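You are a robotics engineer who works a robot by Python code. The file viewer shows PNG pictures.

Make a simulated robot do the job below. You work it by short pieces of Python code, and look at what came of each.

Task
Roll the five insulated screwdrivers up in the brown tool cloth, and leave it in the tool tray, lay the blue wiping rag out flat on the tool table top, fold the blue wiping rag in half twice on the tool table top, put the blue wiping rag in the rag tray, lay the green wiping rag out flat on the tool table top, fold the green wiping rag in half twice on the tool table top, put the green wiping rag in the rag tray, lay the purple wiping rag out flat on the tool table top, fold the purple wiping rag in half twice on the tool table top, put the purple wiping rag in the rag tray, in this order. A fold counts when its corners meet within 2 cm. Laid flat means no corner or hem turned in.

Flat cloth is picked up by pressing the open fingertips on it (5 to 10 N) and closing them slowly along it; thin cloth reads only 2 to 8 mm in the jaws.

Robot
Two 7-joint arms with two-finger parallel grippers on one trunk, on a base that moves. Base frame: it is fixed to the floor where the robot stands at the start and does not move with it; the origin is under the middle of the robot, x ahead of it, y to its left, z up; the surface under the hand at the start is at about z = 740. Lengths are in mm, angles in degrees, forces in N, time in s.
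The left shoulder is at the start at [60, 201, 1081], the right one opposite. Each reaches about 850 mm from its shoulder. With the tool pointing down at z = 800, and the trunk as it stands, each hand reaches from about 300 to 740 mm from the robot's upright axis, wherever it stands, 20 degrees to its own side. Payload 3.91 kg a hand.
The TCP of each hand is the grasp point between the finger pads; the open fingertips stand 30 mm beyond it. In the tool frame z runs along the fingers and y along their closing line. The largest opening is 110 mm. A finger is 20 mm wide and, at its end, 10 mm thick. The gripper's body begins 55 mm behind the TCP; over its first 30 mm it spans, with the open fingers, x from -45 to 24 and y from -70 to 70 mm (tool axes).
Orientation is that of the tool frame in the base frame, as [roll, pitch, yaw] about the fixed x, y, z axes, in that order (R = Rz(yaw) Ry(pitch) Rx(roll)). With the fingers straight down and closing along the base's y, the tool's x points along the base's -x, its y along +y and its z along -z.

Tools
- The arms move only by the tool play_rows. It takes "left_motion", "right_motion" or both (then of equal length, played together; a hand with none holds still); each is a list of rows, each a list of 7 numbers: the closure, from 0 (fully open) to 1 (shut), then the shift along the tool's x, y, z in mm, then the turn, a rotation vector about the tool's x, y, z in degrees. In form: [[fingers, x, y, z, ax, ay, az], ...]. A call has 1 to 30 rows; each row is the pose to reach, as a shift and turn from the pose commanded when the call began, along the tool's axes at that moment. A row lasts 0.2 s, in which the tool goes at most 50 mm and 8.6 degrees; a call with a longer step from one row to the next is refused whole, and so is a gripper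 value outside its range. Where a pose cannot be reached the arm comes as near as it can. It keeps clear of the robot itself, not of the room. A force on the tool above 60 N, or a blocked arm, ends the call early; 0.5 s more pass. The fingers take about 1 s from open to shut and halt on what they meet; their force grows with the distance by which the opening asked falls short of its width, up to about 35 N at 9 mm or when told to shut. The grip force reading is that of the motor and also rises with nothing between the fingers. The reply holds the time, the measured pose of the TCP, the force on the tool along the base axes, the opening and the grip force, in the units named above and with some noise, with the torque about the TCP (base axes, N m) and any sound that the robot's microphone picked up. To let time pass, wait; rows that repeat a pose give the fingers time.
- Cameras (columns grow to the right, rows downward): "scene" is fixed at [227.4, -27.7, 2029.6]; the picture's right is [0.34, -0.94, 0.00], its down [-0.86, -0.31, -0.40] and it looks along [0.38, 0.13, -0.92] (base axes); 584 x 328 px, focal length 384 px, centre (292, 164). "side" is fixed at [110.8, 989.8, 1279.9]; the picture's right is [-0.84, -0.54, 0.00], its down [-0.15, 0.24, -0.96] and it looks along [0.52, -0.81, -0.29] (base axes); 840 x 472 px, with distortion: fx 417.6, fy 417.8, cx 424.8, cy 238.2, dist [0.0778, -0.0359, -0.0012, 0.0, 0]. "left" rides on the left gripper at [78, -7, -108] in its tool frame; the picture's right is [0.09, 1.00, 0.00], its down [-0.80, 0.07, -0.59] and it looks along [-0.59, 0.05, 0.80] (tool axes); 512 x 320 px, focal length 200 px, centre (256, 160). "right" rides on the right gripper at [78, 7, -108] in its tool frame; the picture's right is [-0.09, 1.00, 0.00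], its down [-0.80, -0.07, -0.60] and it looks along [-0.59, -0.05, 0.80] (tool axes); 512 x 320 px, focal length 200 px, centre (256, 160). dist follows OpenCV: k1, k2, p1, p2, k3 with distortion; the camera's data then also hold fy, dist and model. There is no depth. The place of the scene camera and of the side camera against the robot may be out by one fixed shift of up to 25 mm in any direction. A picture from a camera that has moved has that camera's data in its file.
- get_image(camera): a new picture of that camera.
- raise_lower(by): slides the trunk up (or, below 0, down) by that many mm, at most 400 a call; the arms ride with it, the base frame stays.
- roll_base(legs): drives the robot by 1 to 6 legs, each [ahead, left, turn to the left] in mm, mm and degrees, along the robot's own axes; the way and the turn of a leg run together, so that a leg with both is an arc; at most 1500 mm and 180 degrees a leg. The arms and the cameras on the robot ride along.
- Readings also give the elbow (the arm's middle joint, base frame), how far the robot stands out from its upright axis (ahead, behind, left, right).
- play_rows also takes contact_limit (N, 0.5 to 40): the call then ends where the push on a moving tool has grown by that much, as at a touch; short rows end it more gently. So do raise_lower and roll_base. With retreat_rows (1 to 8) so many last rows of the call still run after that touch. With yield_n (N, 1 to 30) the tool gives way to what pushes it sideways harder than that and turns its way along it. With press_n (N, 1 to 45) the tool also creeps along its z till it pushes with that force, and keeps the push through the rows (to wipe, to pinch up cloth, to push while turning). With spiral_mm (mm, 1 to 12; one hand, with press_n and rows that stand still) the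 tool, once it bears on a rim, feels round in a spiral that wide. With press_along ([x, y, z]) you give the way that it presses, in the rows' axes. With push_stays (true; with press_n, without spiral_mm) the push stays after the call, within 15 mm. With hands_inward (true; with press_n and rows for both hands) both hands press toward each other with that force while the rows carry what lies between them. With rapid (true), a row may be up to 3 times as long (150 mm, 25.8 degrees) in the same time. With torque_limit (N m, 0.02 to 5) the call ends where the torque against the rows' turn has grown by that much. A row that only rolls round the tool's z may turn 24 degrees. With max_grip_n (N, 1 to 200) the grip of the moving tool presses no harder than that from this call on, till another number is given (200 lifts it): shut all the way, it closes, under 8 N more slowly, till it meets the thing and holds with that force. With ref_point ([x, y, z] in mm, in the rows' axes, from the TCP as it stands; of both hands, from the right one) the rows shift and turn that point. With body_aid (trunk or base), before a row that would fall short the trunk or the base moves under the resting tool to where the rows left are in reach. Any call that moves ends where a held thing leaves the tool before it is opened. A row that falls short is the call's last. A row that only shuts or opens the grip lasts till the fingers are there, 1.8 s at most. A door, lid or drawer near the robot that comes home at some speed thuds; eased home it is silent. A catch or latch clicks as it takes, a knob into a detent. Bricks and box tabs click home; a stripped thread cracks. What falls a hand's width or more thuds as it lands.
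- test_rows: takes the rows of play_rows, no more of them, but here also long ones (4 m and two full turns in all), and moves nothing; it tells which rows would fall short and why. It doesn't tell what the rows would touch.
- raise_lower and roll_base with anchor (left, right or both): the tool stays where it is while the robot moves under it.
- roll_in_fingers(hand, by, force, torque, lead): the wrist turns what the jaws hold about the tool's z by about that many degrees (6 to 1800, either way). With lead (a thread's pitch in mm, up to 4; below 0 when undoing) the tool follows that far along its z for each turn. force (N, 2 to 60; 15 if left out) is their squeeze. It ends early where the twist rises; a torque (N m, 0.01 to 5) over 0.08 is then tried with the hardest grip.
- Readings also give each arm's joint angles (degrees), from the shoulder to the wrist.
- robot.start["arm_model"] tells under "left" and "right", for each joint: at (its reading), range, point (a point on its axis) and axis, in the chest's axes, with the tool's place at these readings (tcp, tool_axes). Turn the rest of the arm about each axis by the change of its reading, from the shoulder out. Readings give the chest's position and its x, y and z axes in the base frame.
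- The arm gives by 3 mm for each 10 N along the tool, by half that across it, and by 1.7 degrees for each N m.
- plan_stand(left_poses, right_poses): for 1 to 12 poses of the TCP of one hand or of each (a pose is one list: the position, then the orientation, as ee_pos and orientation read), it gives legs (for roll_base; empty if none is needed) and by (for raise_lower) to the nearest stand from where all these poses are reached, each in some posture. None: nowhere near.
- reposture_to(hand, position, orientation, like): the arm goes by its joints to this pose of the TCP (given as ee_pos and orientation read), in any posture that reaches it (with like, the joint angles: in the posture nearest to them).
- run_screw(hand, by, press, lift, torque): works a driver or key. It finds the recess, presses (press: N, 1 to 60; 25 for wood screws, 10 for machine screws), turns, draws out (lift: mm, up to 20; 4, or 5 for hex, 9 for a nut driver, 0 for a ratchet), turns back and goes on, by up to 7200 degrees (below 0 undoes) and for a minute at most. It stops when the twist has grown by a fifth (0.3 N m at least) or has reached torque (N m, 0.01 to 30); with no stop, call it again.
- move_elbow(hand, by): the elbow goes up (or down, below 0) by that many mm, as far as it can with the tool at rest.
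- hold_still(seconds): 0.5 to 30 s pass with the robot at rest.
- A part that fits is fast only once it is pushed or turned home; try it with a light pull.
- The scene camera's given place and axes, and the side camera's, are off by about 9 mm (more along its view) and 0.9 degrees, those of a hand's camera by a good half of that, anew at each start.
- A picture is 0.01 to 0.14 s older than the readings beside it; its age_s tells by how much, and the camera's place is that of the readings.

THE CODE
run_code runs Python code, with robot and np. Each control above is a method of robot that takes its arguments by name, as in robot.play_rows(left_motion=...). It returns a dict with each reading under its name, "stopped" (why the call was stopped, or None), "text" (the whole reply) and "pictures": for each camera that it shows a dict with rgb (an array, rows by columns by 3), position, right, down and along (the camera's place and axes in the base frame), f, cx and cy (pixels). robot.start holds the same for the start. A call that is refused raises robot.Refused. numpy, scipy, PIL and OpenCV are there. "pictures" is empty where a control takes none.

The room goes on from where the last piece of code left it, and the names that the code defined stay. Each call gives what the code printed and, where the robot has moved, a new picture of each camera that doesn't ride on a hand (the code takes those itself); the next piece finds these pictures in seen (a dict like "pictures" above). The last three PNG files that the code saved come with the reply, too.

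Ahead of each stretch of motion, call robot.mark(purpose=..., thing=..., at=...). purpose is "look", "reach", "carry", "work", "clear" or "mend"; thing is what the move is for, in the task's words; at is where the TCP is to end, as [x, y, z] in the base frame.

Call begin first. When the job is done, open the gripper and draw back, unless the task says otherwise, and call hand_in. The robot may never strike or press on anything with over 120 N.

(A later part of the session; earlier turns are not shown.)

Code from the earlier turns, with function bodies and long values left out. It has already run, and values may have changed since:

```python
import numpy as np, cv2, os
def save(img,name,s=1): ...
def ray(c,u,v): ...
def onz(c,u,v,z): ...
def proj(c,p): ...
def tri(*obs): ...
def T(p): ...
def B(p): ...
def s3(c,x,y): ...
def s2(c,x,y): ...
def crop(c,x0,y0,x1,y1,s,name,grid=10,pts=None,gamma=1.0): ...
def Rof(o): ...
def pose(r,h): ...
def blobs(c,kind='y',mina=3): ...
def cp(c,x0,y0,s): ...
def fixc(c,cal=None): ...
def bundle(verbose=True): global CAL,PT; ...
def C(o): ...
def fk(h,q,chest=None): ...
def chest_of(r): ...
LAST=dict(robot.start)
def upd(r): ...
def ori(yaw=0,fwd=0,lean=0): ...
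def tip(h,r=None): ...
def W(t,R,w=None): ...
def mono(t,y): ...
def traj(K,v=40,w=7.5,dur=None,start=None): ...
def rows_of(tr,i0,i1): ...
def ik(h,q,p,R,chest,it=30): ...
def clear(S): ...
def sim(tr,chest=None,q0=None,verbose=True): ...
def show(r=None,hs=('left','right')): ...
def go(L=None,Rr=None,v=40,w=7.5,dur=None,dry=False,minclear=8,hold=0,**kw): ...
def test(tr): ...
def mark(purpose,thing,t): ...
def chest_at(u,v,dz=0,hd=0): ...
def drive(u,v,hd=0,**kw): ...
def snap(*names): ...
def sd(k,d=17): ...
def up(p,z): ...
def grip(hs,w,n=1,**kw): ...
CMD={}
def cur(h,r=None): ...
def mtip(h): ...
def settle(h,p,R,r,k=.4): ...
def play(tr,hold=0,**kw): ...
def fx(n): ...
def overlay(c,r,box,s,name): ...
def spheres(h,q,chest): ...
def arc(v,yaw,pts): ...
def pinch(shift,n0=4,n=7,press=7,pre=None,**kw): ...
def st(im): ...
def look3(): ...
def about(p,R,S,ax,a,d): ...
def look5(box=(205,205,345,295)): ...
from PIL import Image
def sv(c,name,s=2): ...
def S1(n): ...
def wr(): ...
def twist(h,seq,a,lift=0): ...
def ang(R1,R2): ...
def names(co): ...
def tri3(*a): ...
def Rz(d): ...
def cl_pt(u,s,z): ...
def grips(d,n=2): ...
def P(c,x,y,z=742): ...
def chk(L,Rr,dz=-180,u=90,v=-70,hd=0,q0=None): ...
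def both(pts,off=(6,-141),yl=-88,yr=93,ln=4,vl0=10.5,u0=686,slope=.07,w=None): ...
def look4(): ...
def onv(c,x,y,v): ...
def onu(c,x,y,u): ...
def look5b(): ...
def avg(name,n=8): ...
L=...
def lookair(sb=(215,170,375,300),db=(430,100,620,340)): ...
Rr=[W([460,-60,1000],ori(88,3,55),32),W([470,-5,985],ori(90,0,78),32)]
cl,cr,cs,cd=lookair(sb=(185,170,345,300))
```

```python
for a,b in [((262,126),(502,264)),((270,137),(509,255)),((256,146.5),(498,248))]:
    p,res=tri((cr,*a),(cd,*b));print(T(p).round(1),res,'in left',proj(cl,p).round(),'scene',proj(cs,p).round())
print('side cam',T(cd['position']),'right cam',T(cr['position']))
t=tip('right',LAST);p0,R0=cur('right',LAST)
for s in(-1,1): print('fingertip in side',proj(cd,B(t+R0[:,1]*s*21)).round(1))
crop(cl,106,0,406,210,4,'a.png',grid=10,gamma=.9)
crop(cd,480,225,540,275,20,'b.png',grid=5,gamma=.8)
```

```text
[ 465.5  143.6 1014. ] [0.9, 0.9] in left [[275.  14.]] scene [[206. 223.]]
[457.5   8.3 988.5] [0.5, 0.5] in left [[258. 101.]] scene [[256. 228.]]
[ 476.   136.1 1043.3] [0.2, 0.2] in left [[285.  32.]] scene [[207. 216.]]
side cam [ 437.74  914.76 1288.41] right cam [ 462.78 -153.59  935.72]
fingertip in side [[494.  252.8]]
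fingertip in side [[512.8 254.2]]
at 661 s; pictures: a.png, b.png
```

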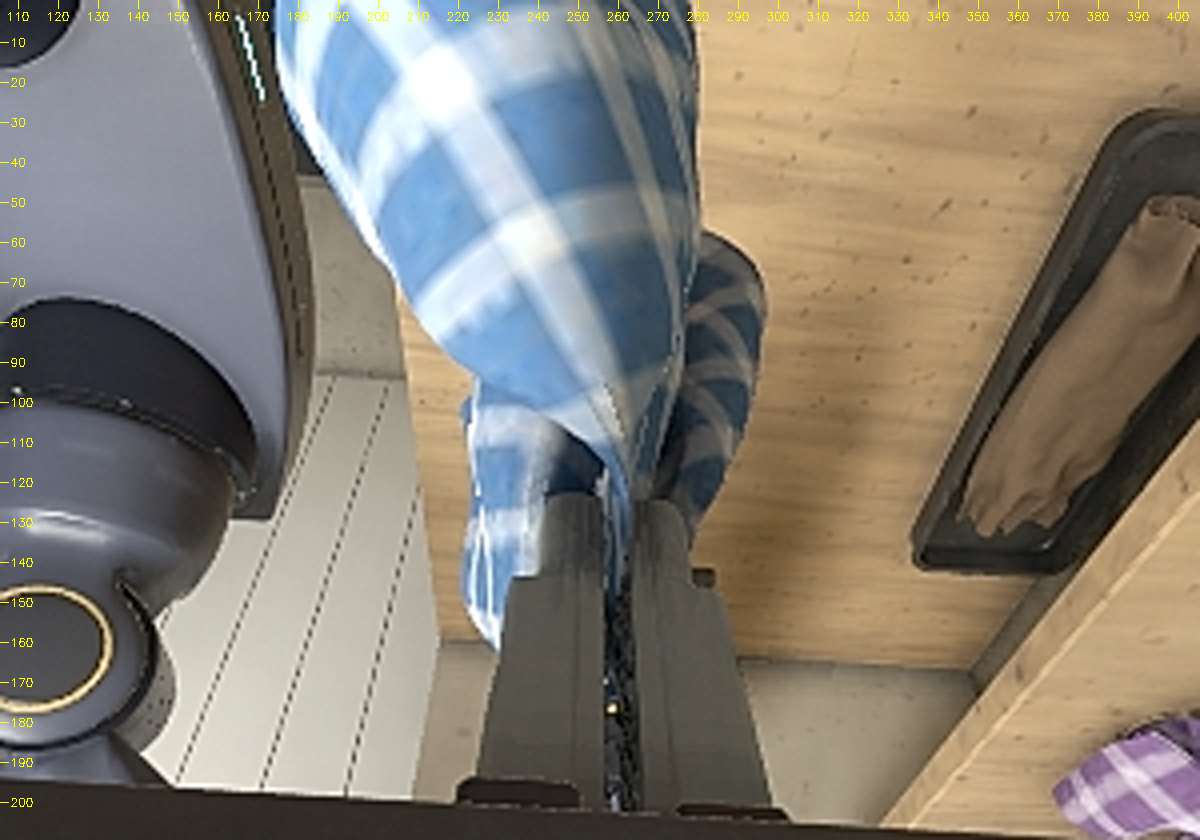

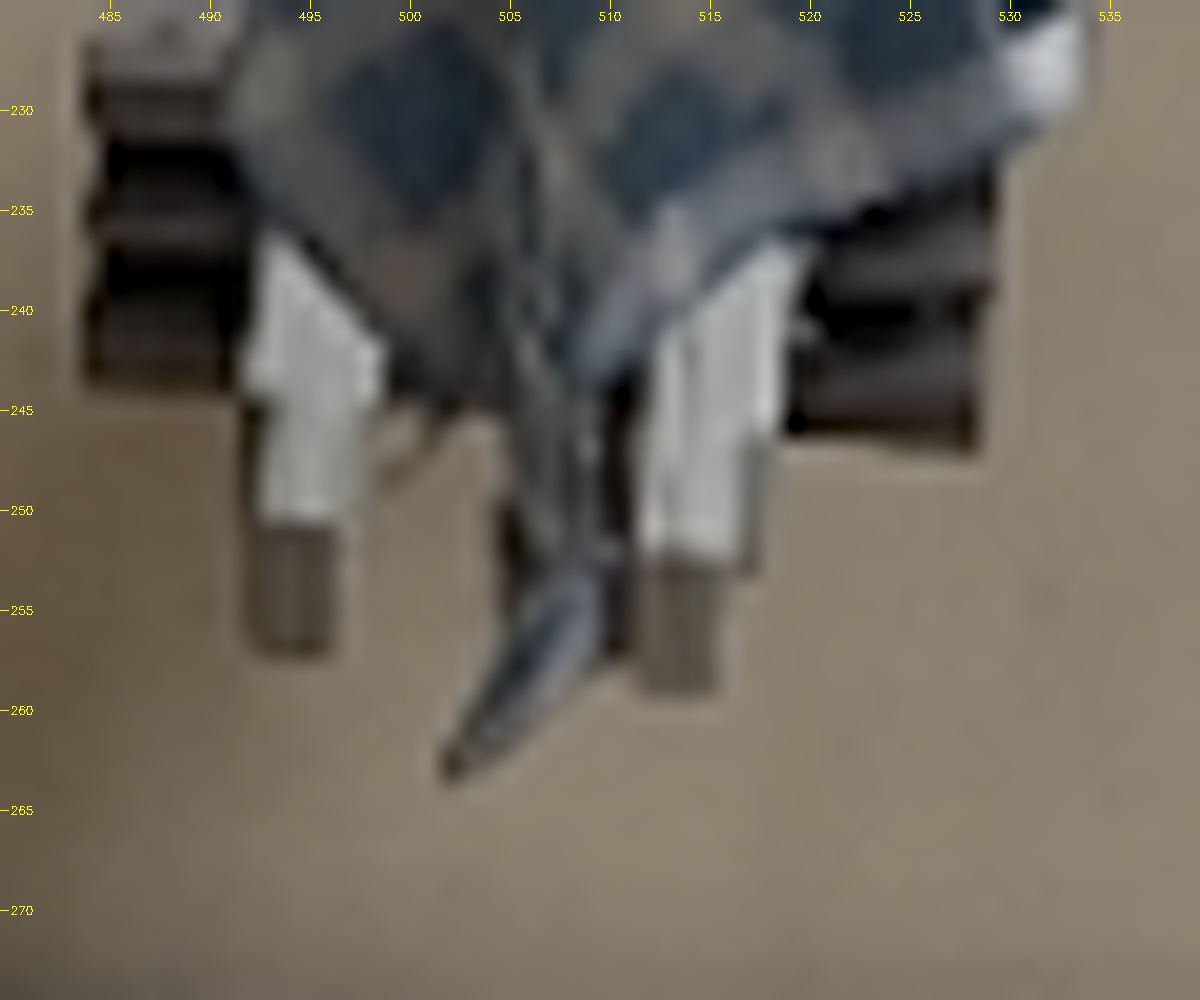

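```python
cr0=cr
mark('reach','blue wiping rag',[490,25,1018])
go(None,[W([492,55,1012],ori(90,0,84),32)],v=30)
cr=S1('right');cd=S1('side');crop(cr,180,70,360,210,7,'a.png',grid=10,gamma=.8)
for v in(90,110,130,150):
    print(v,proj(cr,B(onv(cr0,262,126,v))).round(1),proj(cr,B(onv(cr0,256,146.5,v))).round(1))
```

```text
90 [[286.2 109.3]] [[276.3 137.5]]
110 [[283.5 108.8]] [[274.1 136.2]]
130 [[281.4 108.3]] [[272.4 135.3]]
150 [[279.6 108. ]] [[270.8 134.5]]
at 662 s; pictures: scene, side, a.png
```

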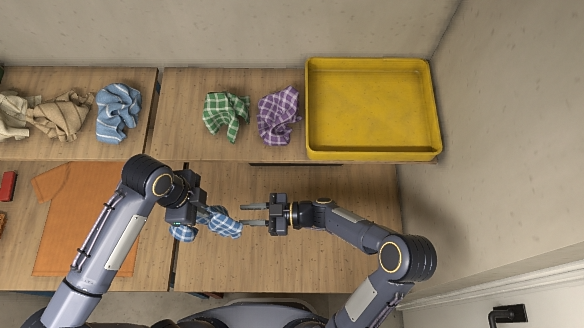

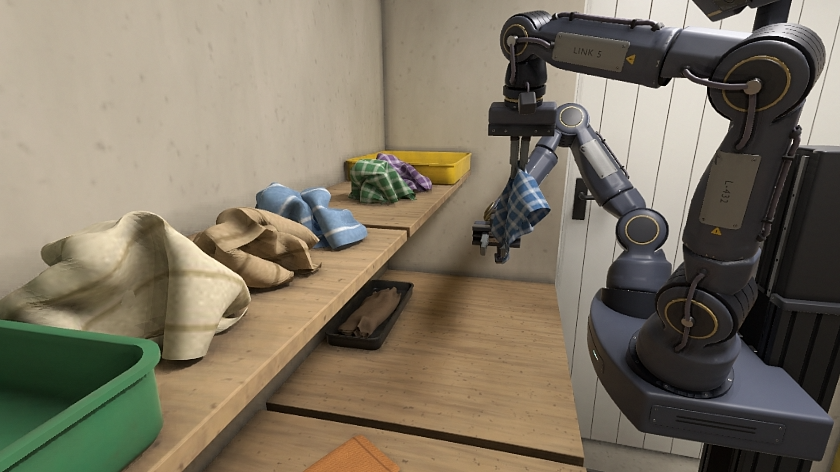

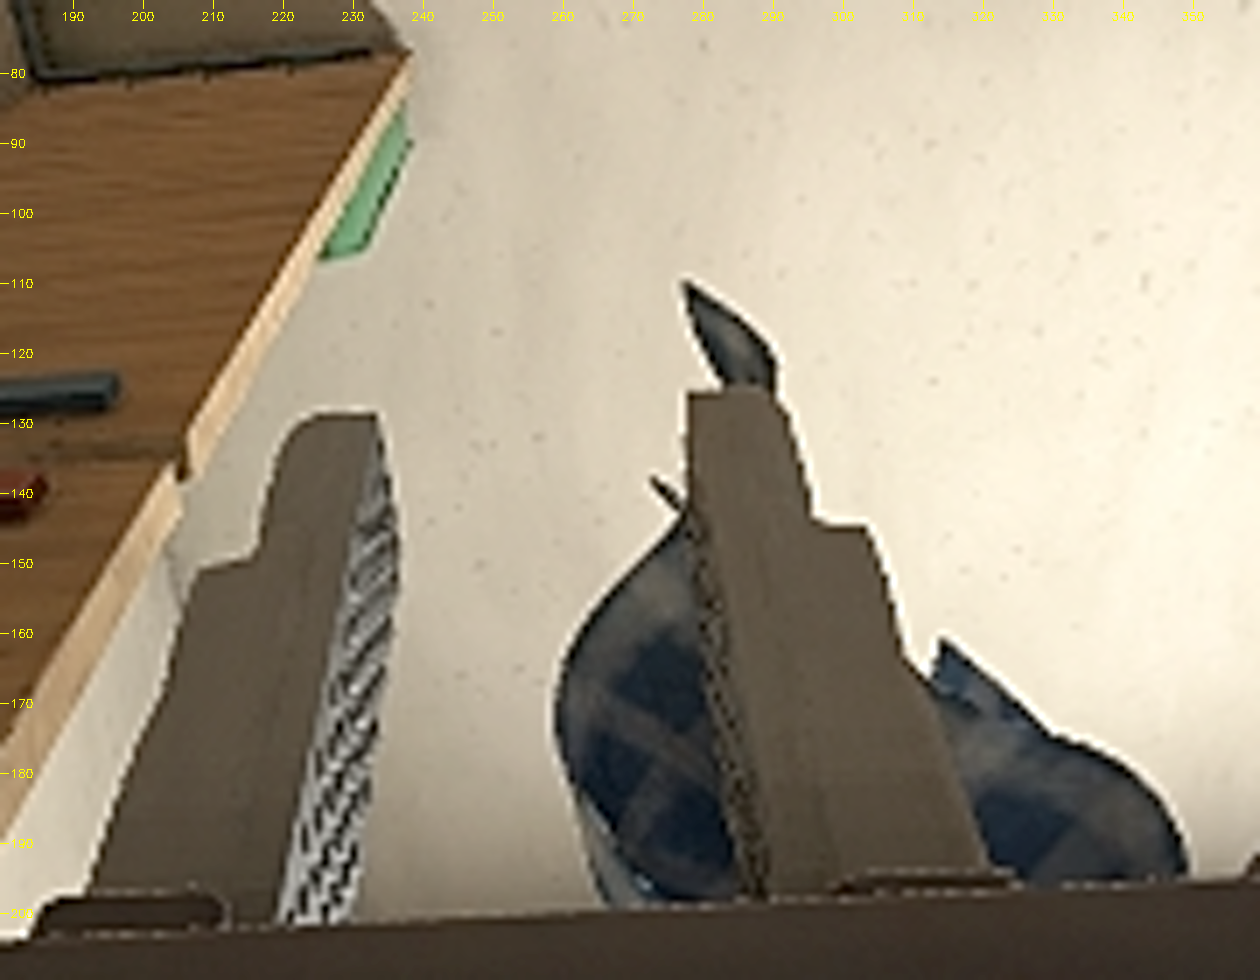

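```python
def lowtip(c,x0,x1,y0,y1,th=120):
    g=c['rgb'].astype(float).mean(2)[y0:y1,x0:x1];ys,xs=np.where(g<th);y=ys.min();return (xs[ys<=y+1].mean()+x0,y+y0)
import time
for i in range(4):
    time.sleep(.3);c=S1('right');print(lowtip(c,265,300,95,122))
for a,b in [((262,126),(277.3,110)),((256,146.5),(272.5,138)),((270.3,136.5),(290,121))]:
    p,res=tri((cr0,*a),(cr,*b));print(T(p).round(1),res,'side',proj(cd,p).round(1))
cl=S1('left');crop(cl,0,0,512,210,2.5,'a.png',grid=20,gamma=.9)
```

```text
(np.float64(278.3333333333333), np.int64(110))
(np.float64(278.0), np.int64(110))
(np.float64(278.0), np.int64(110))
(np.float64(278.0), np.int64(110))
[ 465.5  169.3 1021.8] [1.5, 1.5] side [[501.9 264.9]]
[ 475.8  112.7 1035.5] [1.2, 1.2] side [[498.6 248.4]]
[ 452.7  149.1 1032.5] [0.4, 0.4] side [[509.7 256.5]]
at 662 s; pictures: a.png
```

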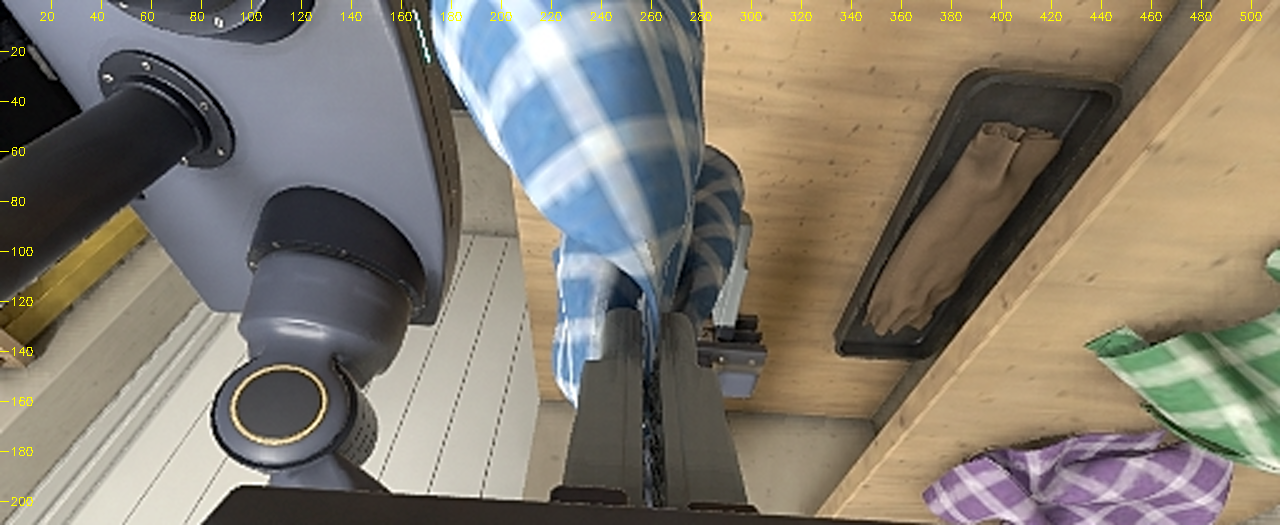

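```python
mark('reach','blue wiping rag',[460,140,1022])
Rr=[W([470,95,1003],ori(90,0,97),34),W([461,140,1012],ori(90,0,107),34),W([460,168,1030],ori(90,0,108),34)]
go(None,Rr,v=22,dry=True);go(None,Rr,v=22)
show()
cl,cr,cs,cd=snap('left','right','scene','side')
crop(cr,180,70,360,210,7,'a.png',grid=10,gamma=.8);crop(cd,465,200,555,290,12,'b.png',grid=5,gamma=.8);crop(cs,175,195,275,255,12,'c.png',grid=10)
```

```text
sim right rows 7 clear (62, 'body-shelf', 0) ikerr 8.1 q [   0.   55.   23.  117.  101.   67. -172.] elbow [ 429. -258. 1192.]
 arms (205, 'upper/body', 7)
 sim right rows 7 clear (62, 'body-shelf', 0) ikerr 8.1 q [   0.   55.   23.  117.  101.   67. -172.] elbow [ 429. -258. 1192.]
 arms (205, 'upper/body', 7)
Traceback (most recent call last):
  File "code202", line 4, in <module>
    go(None,Rr,v=22,dry=True);go(None,Rr,v=22)
                              ~~^^^^^^^^^^^^^^
  File "code10", line 132, in go
    sim(tr);raise RuntimeError('clearance/reach')
            ^^^^^^^^^^^^^^^^^^^^^^^^^^^^^^^^^^^^^
RuntimeError: clearance/reach
at 662 s; pictures: none, as the robot has not moved
```

```python
R1=Rz(-20)@ori(90,0,106);d=R1[:,2];print(d)
pf=np.array([463,169,1031.])
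Rr=[W([468,90,1003],Rz(-8)@ori(90,0,95),34),W(pf-d*32-[0,0,9],R1,34),W(pf,R1,34)]
go(None,Rr,v=22,dry=True);go(None,Rr,v=22)
show()
cl,cr,cs,cd=snap('left','right','scene','side')
crop(cr,180,70,360,210,7,'a.png',grid=10,gamma=.8);crop(cd,465,200,555,290,12,'b.png',grid=5,gamma=.8);crop(cs,175,195,275,255,12,'c.png',grid=10)
```

```text
[0.33 0.9  0.28]
 sim right rows 8 clear (62, 'body-shelf', 0) ikerr 21.1 q [ -52.   54.  -26.  129.  146.   99. -170.] elbow [ 321.  -58. 1271.]
 arms (101, 'body/upper', 6)
 sim right rows 8 clear (62, 'body-shelf', 0) ikerr 21.1 q [ -52.   54.  -26.  129.  146.   99. -170.] elbow [ 321.  -58. 1271.]
 arms (101, 'body/upper', 6)
Traceback (most recent call last):
  File "code203", line 5, in <module>
    go(None,Rr,v=22,dry=True);go(None,Rr,v=22)
                              ~~^^^^^^^^^^^^^^
  File "code10", line 132, in go
    sim(tr);raise RuntimeError('clearance/reach')
            ^^^^^^^^^^^^^^^^^^^^^^^^^^^^^^^^^^^^^
RuntimeError: clearance/reach
at 662 s; pictures: none, as the robot has not moved
```

```python
for az,ln,f in [(0,96,0),(0,100,0),(8,102,0),(0,102,-15),(0,102,15),(0,106,-20)]:
    R1=Rz(az)@ori(90,f,ln);print(az,ln,f,end=' ');chk(None,[W(pf,R1)],-70,v=10)
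```

```text
0 96 0  r [ 463.  169. 1031.] e0 (87, 'body-shelf') [   3   48   29  117   97   51 -165]
0 100 0  r [ 463.  169. 1031.] e0 (92, 'body-shelf') [   4   51   30  117   98   55 -168]
8 102 0  r [ 463.  169. 1031.] e0 (84, 'body-shelf') [   4   54   28  110   85   59 -157]
0 102 -15  r [ 463.  169. 1031.] e0 (107, 'body-shelf') [   5   52   30  119  103   56 -159]
0 102 15  r [ 463.  169. 1031.] e18 (86, 'body-shelf') [ -18   48    1  114  102   76 -172]
0 106 -20  r [ 463.  169. 1031.] e0 (117, 'upper-ytray') [   5   55   31  120  107   59 -161]
at 662 s; pictures: none, as the robot has not moved
```

```python
R1=ori(90,-14,104);d=R1[:,2]
pf=np.array([460,169,1032.])
Rr=[W([468,90,1004],ori(90,-6,94),34),W(pf-d*32-[0,0,8],R1,34),W(pf,R1,34)]
go(None,Rr,v=22,dry=True);go(None,Rr,v=22)
show()
cl,cr,cs,cd=snap('left','right','scene','side')
crop(cr,180,70,360,210,7,'a.png',grid=10,gamma=.8);crop(cd,465,200,555,290,12,'b.png',grid=5,gamma=.8);crop(cs,175,195,275,255,12,'c.png',grid=10)
```

```text
sim right rows 7 clear (62, 'body-shelf', 0) ikerr 0.3 q [   5.   53.   31.  120.  104.   57. -163.] elbow [ 421. -283. 1193.]
 arms (202, 'upper/body', 7)
left tip [ 448.21  112.33 1180.72] w 2.7 g 11.1 F [ 0.09 -0.35  0.2 ] q [-33.   6.  -3.  80.  -4.  96. -61.] elb [ 177.  311. 1334.]
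right tip [ 458.19  169.61 1031.37] w 34.3 g 0.1 F [-0.11 -0.6  -0.1 ] q [   5.   53.   31.  120.  105.   57. -164.] elb [ 421. -280. 1196.]
t 664.0 stopped None chest [  91.56   10.63 1011.6 ]
at 665 s; pictures: scene, side, a.png, b.png, c.png
```

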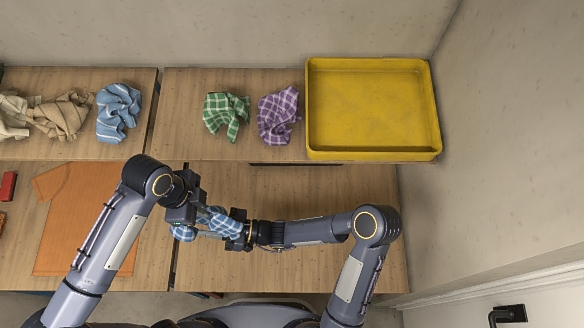

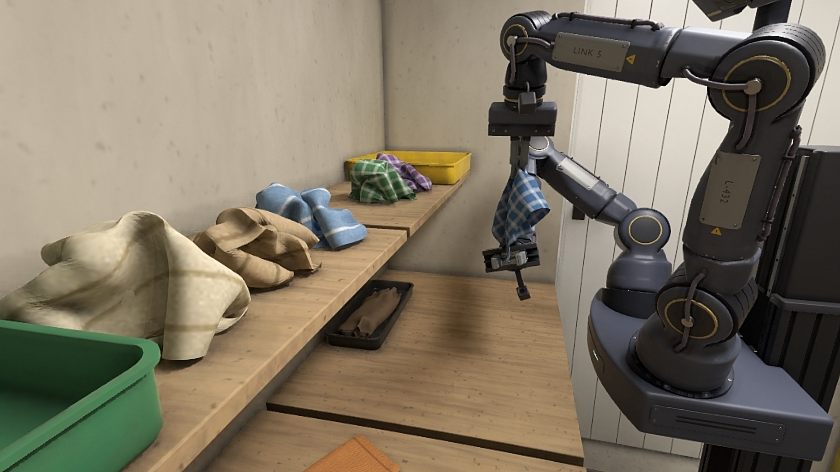

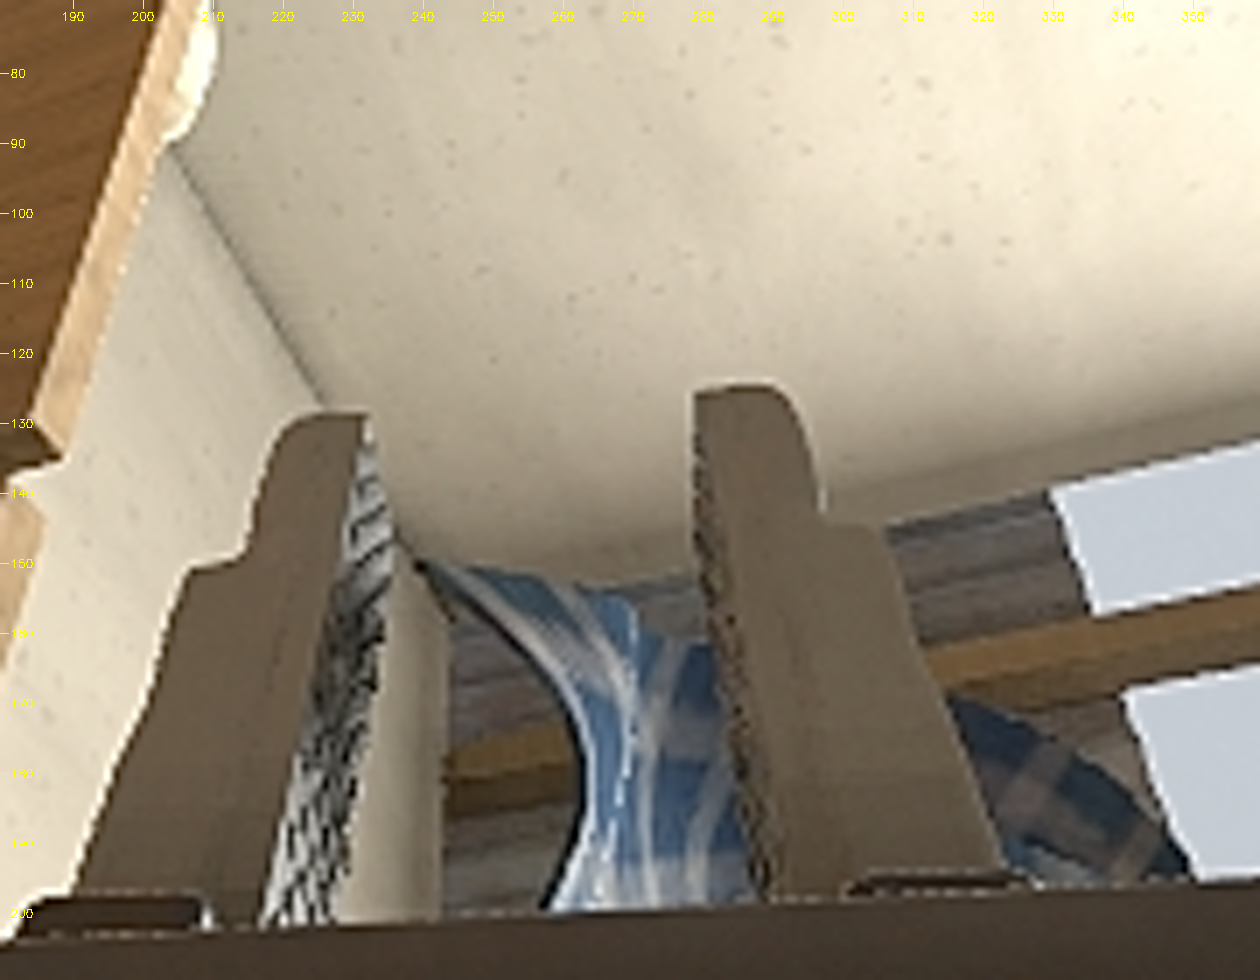

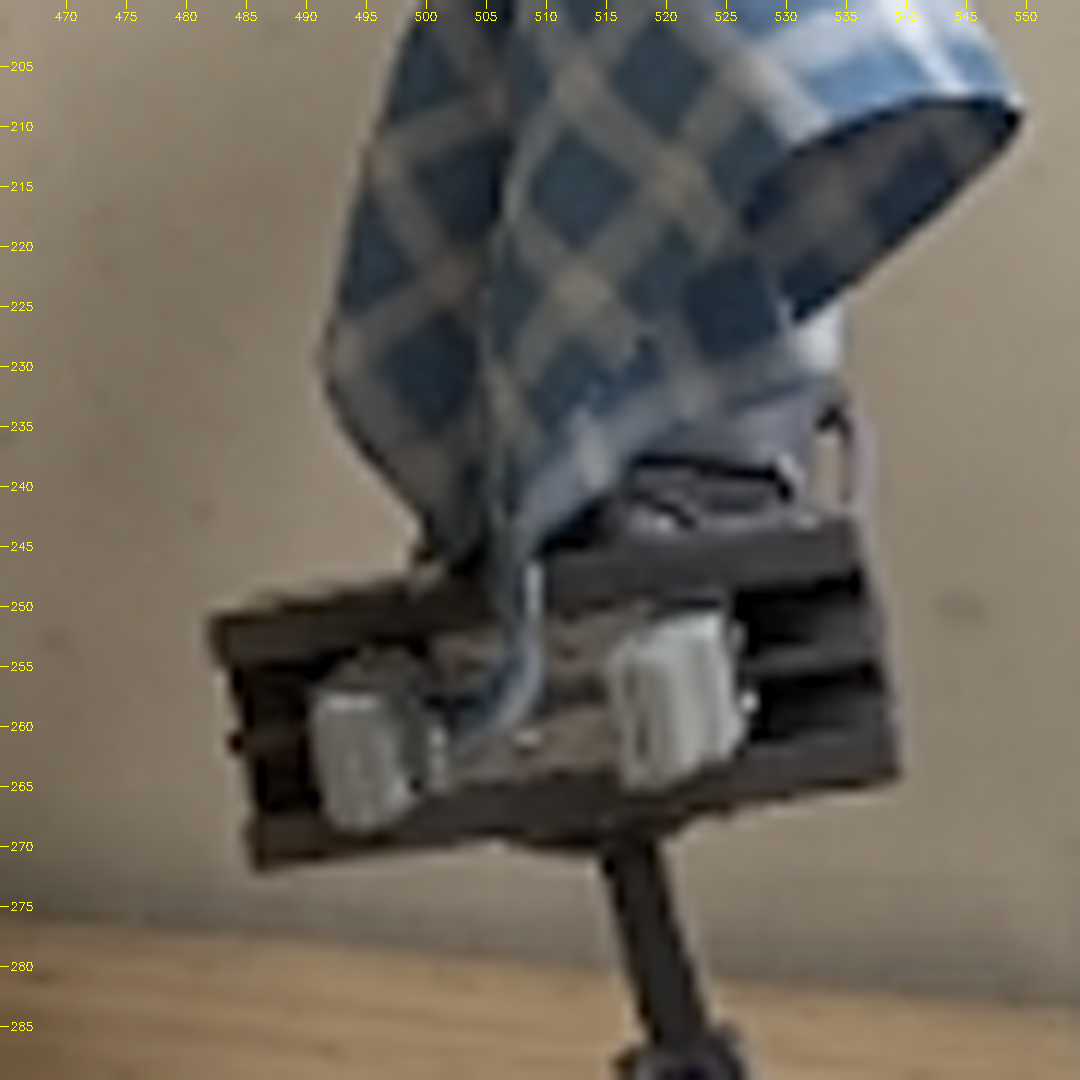

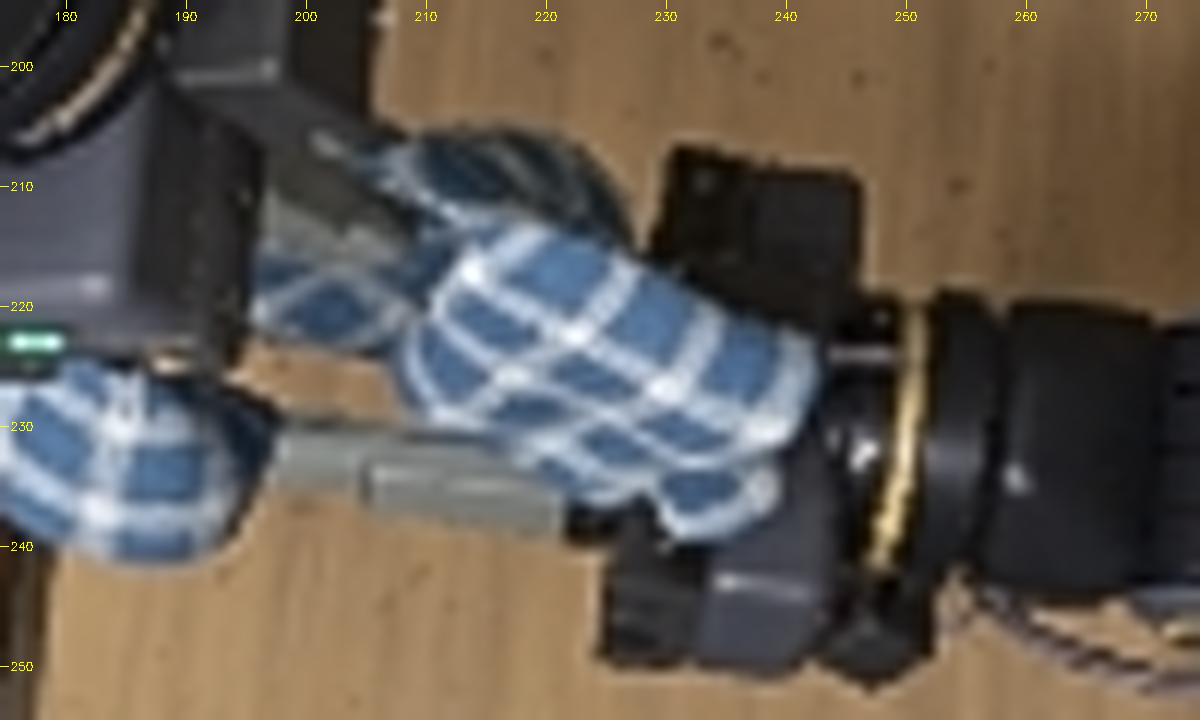

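```python
def intool(h,pT):
    p,R=cur(h,LAST);return (R.T@(np.array(pT)-p)).round(1)
p,res=tri((cr,239,150),(cd,502,262.3));print(T(p),res,intool('right',T(p)))
p,res=tri((cr,239,150),(cr0,262,126));print(T(p),res,intool('right',T(p)))
p,res=tri((cr,263,175),(cd,507,253));print(T(p),res,intool('right',T(p)))
```

```text
[ 466.78  152.83 1020.51] [0.8, 0.8] [  4.2 -11.   11.7]
[ 464.81  147.35 1014.5 ] [0.1, 0.1] [  9.  -10.6   4.9]
[ 457.12  140.87 1036.93] [1.3, 1.3] [-11.9   2.3   3.3]
at 665 s; pictures: none, as the robot has not moved
```

```python
R1=cur('right')[1];t=tip('right')
t2=t-R1[:,2]*7-R1[:,0]*5
go(None,[W(t2,R1,22),W(t2,R1,0.6)],dur=[2,3],hold=1)
show(hs=['right'])
cr=S1('right');crop(cr,180,70,360,210,7,'a.png',grid=10,gamma=.8)
cd=S1('side');crop(cd,465,200,555,290,12,'b.png',grid=5,gamma=.8)
```

```text
right tip [ 461.06  161.05 1034.96] w 2.2 g 21.2 F [-0.22 -0.03  0.1 ] q [   6.   52.   31.  121.  104.   58. -162.] elb [ 418. -288. 1198.]
t 671.4 stopped None chest [  91.56   10.63 1011.6 ]
at 672 s; pictures: scene, side, a.png, b.png
```

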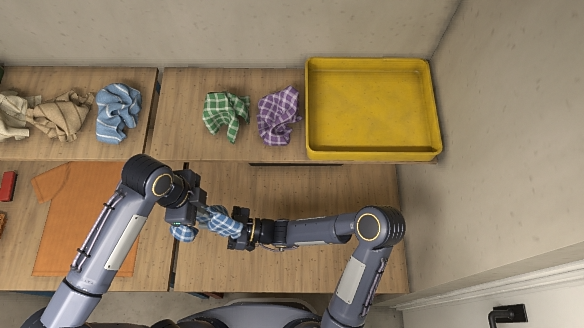

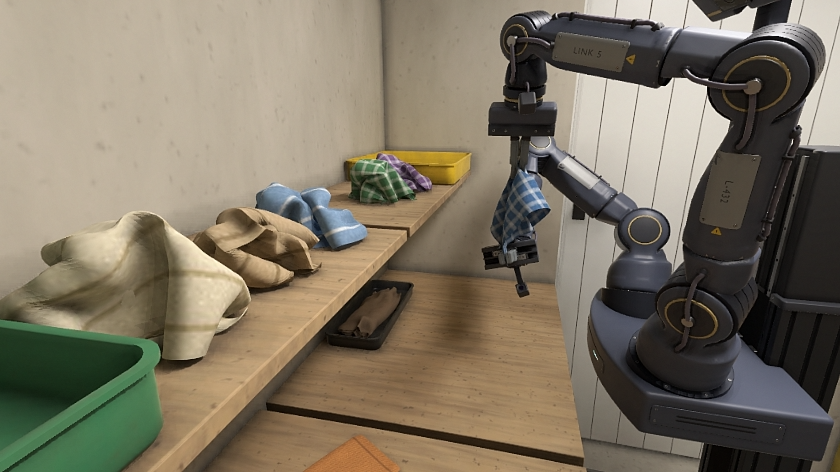

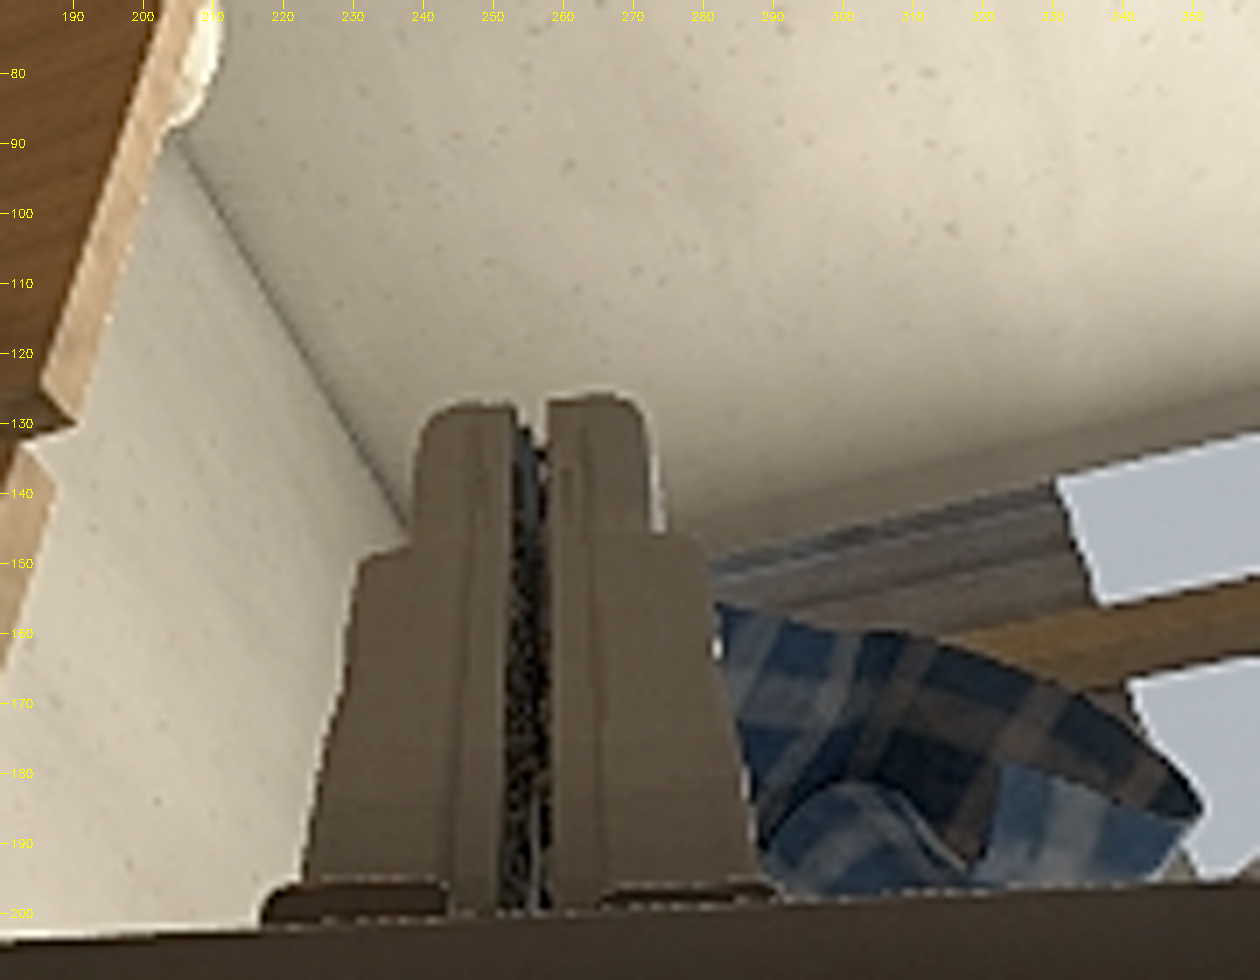

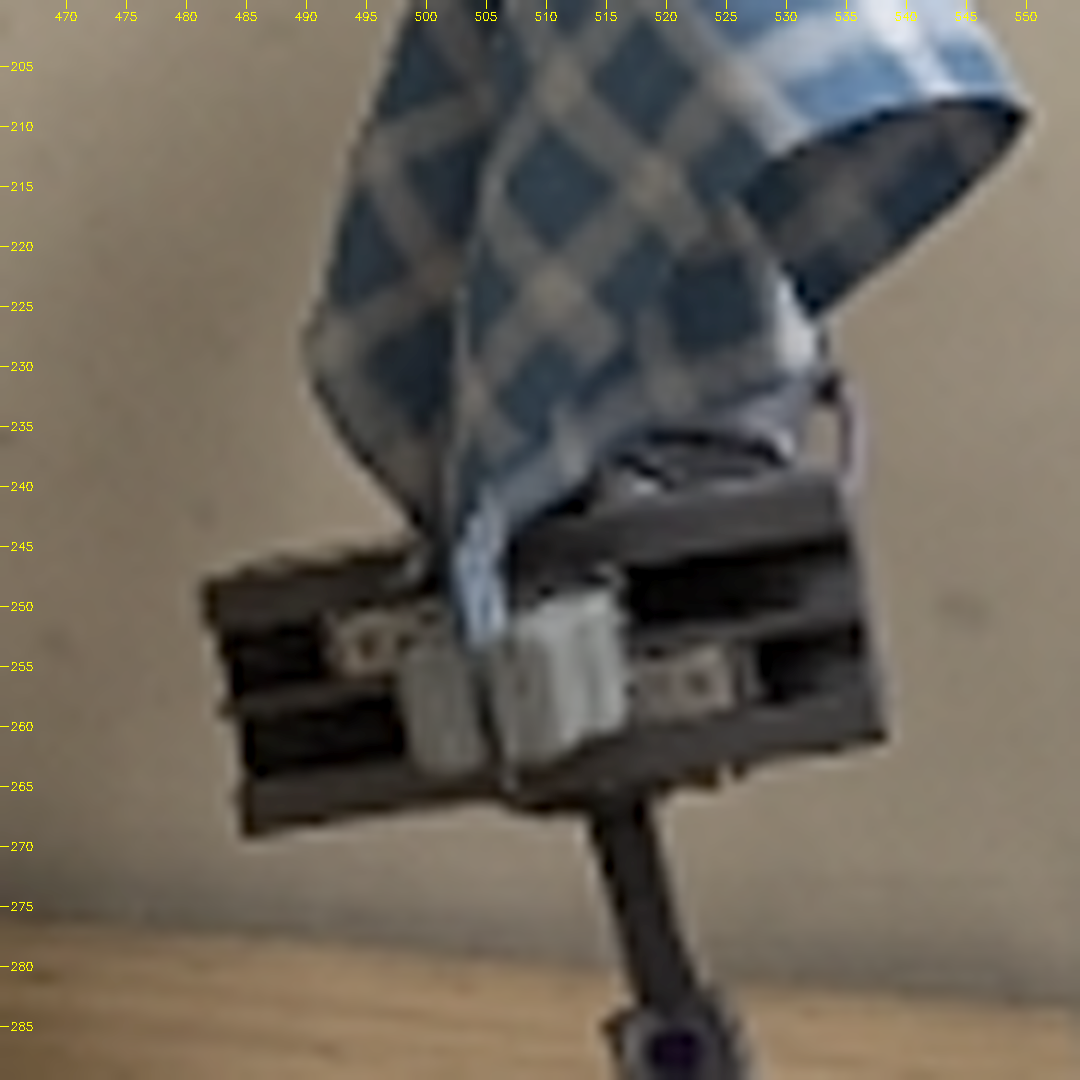

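```python
mark('work','blue wiping rag',[445,-10,1200])
L=[W([448,135,1165],ori(-90,0,-20)),W([448,160,1140],ori(-90,0,-30)),W([448,165,1130],ori(-90,0,-35),30),W([448,190,1090],ori(-90,0,-48),32),W([448,190,1000],ori(-90,0,-66),32),W([448,160,945],ori(-90,0,-78),32)]
Rr=[W([456,80,1050],ori(90,-8,80)),W([450,22,1105],ori(90,0,52)),W([448,15,1120],ori(90,0,44)),W([446,8,1150],ori(90,0,32)),W([445,2,1168],ori(90,0,20)),W([445,0,1170],ori(90,0,15))]
go(L,Rr,v=30,dur=[0,0,3,0,0,0],dry=True);go(L,Rr,v=30,dur=[0,0,3,0,0,0])
upd(robot.hold_still(seconds=1))
show()
cl,cr,cs,cd=lookair(sb=(185,170,345,300),db=(440,130,620,360))
```

```text
sim left rows 19 clear (79, 'body-shelf', 15) ikerr 0.3 q [   7.   31.  -28.  115.   56.   90. -157.] elbow [ 324.  333. 1274.]
 sim right rows 19 clear (69, 'body-shelf', 5) ikerr 0.2 q [-20.  14.  27.  79. -10.  92. -43.] elbow [ 230. -277. 1328.]
 arms (204, 'body/body', 6)
left tip [449.29 160.32 944.21] w 31.7 g 0.1 F [-0.05 -0.73 -0.8 ] q [   8.   31.  -27.  115.   56.   89. -156.] elb [ 322.  338. 1274.]
right tip [ 444.81    0.   1169.54] w 2.2 g 21.3 F [-0.27 -1.07  1.1 ] q [-20.  14.  27.  79. -10.  92. -44.] elb [ 228. -279. 1327.]
t 677.1 stopped None chest [  91.53   10.85 1011.2 ]
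at 679 s; pictures: scene, side, a.png, b.png, c.png
```

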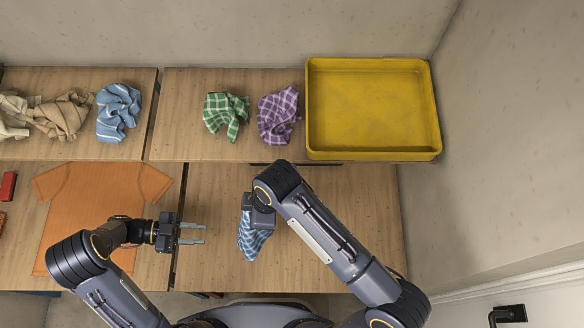

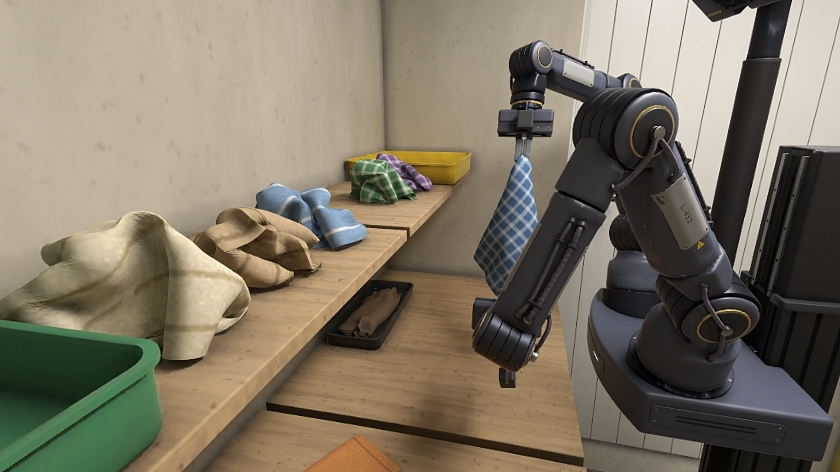

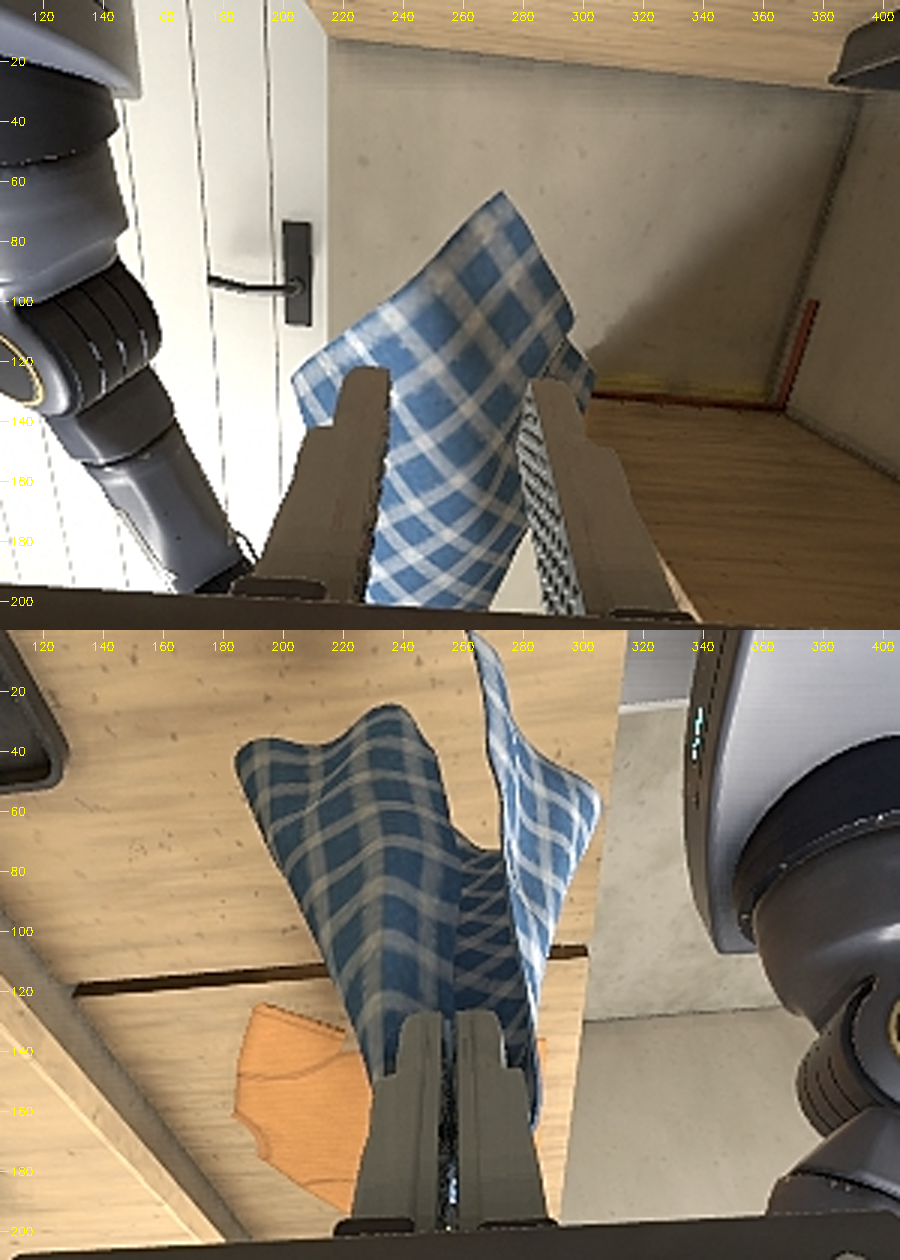

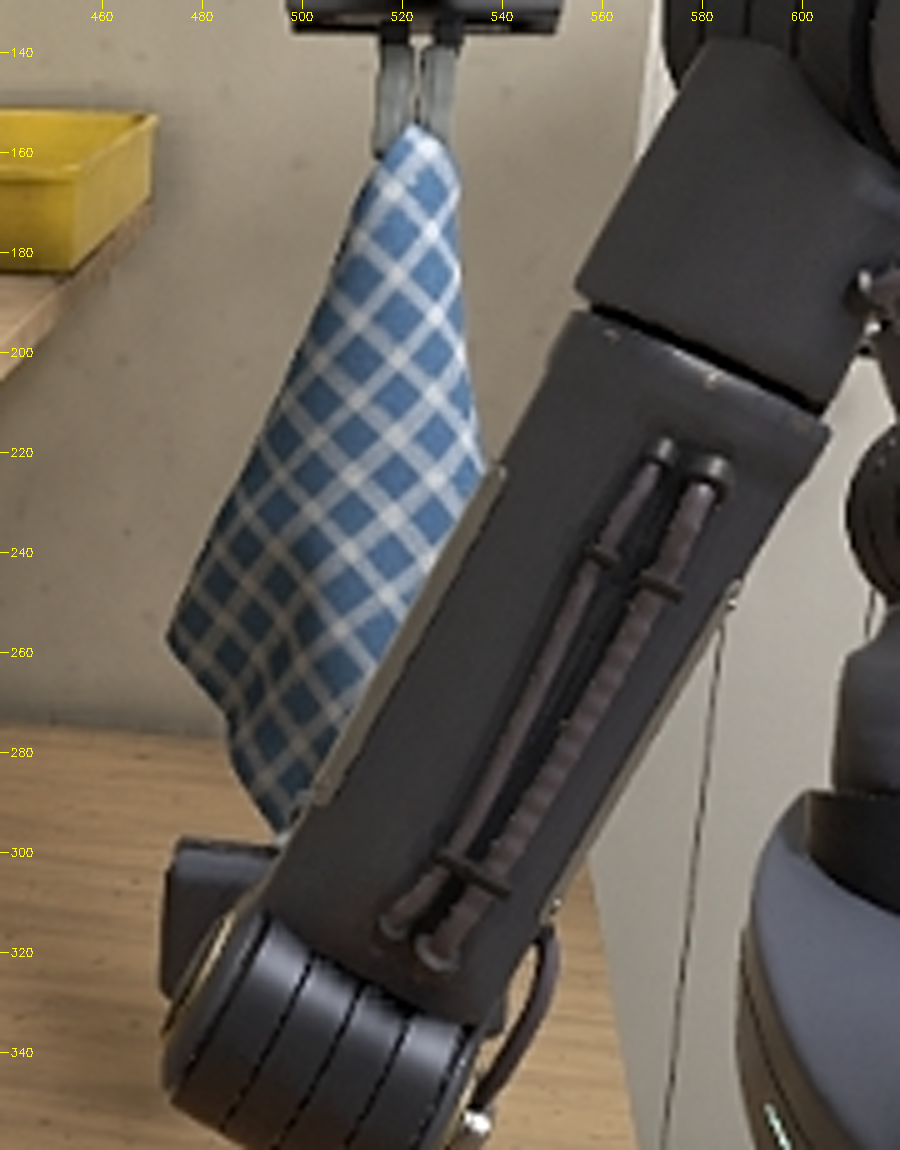

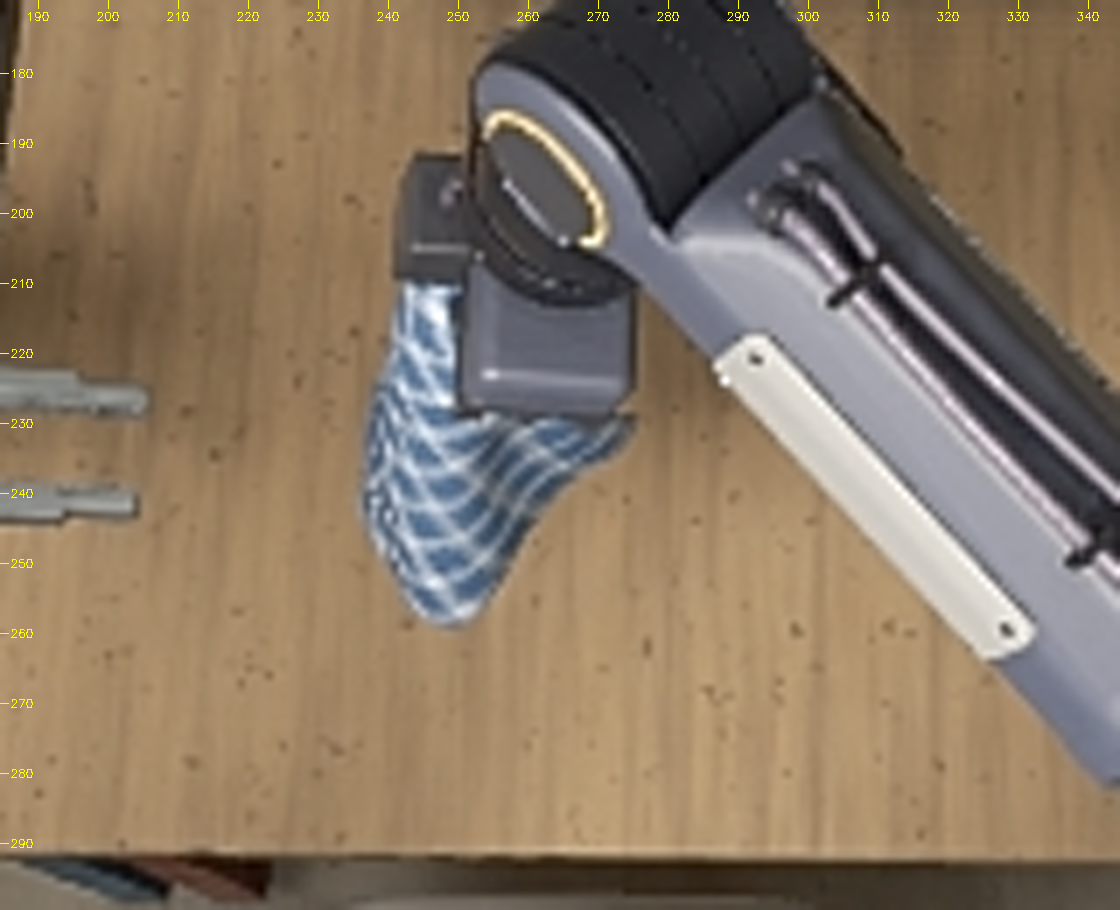

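```python
print('near lobe',tri3((cl,203,127),(cs,250,259),(cr,305,55)),tri((cl,203,127),(cs,250,259),(cr,305,55))[1])
print('bottom',tri3((cl,273,64),(cr,236,25)),tri((cl,273,64),(cr,236,25))[1])
print('far lobe',tri3((cl,304,126),(cr,186,38),(cd,473,257)),tri((cl,304,126),(cr,186,38),(cd,473,257))[1])
for z in(920,940,960,980): 
    p=onz(cs,275.5,229,z);print(z,T(p).round(),proj(cr,p).round(),proj(cl,p).round())
crop(cr,160,0,340,170,6,'a.png',grid=10,gamma=.8);crop(cl,180,50,330,200,7,'b.png',grid=10,gamma=.9)
```

```text
near lobe [375.43  22.49 981.52] [4.8, 0.9, 4.5]
bottom [471.67   6.73 891.48] [1.4, 1.4]
far lobe [535.59  -8.67 973.33] [4.5, 1.1, 3.7]
920 [473. -42. 920.] [[230.  -8.]] [[270.  85.]]
940 [468. -43. 940.] [[232.  -6.]] [[265.  97.]]
960 [463. -44. 960.] [[235.  -3.]] [[261. 109.]]
980 [459. -45. 980.] [[238.   0.]] [[257. 121.]]
at 679 s; pictures: a.png, b.png
```

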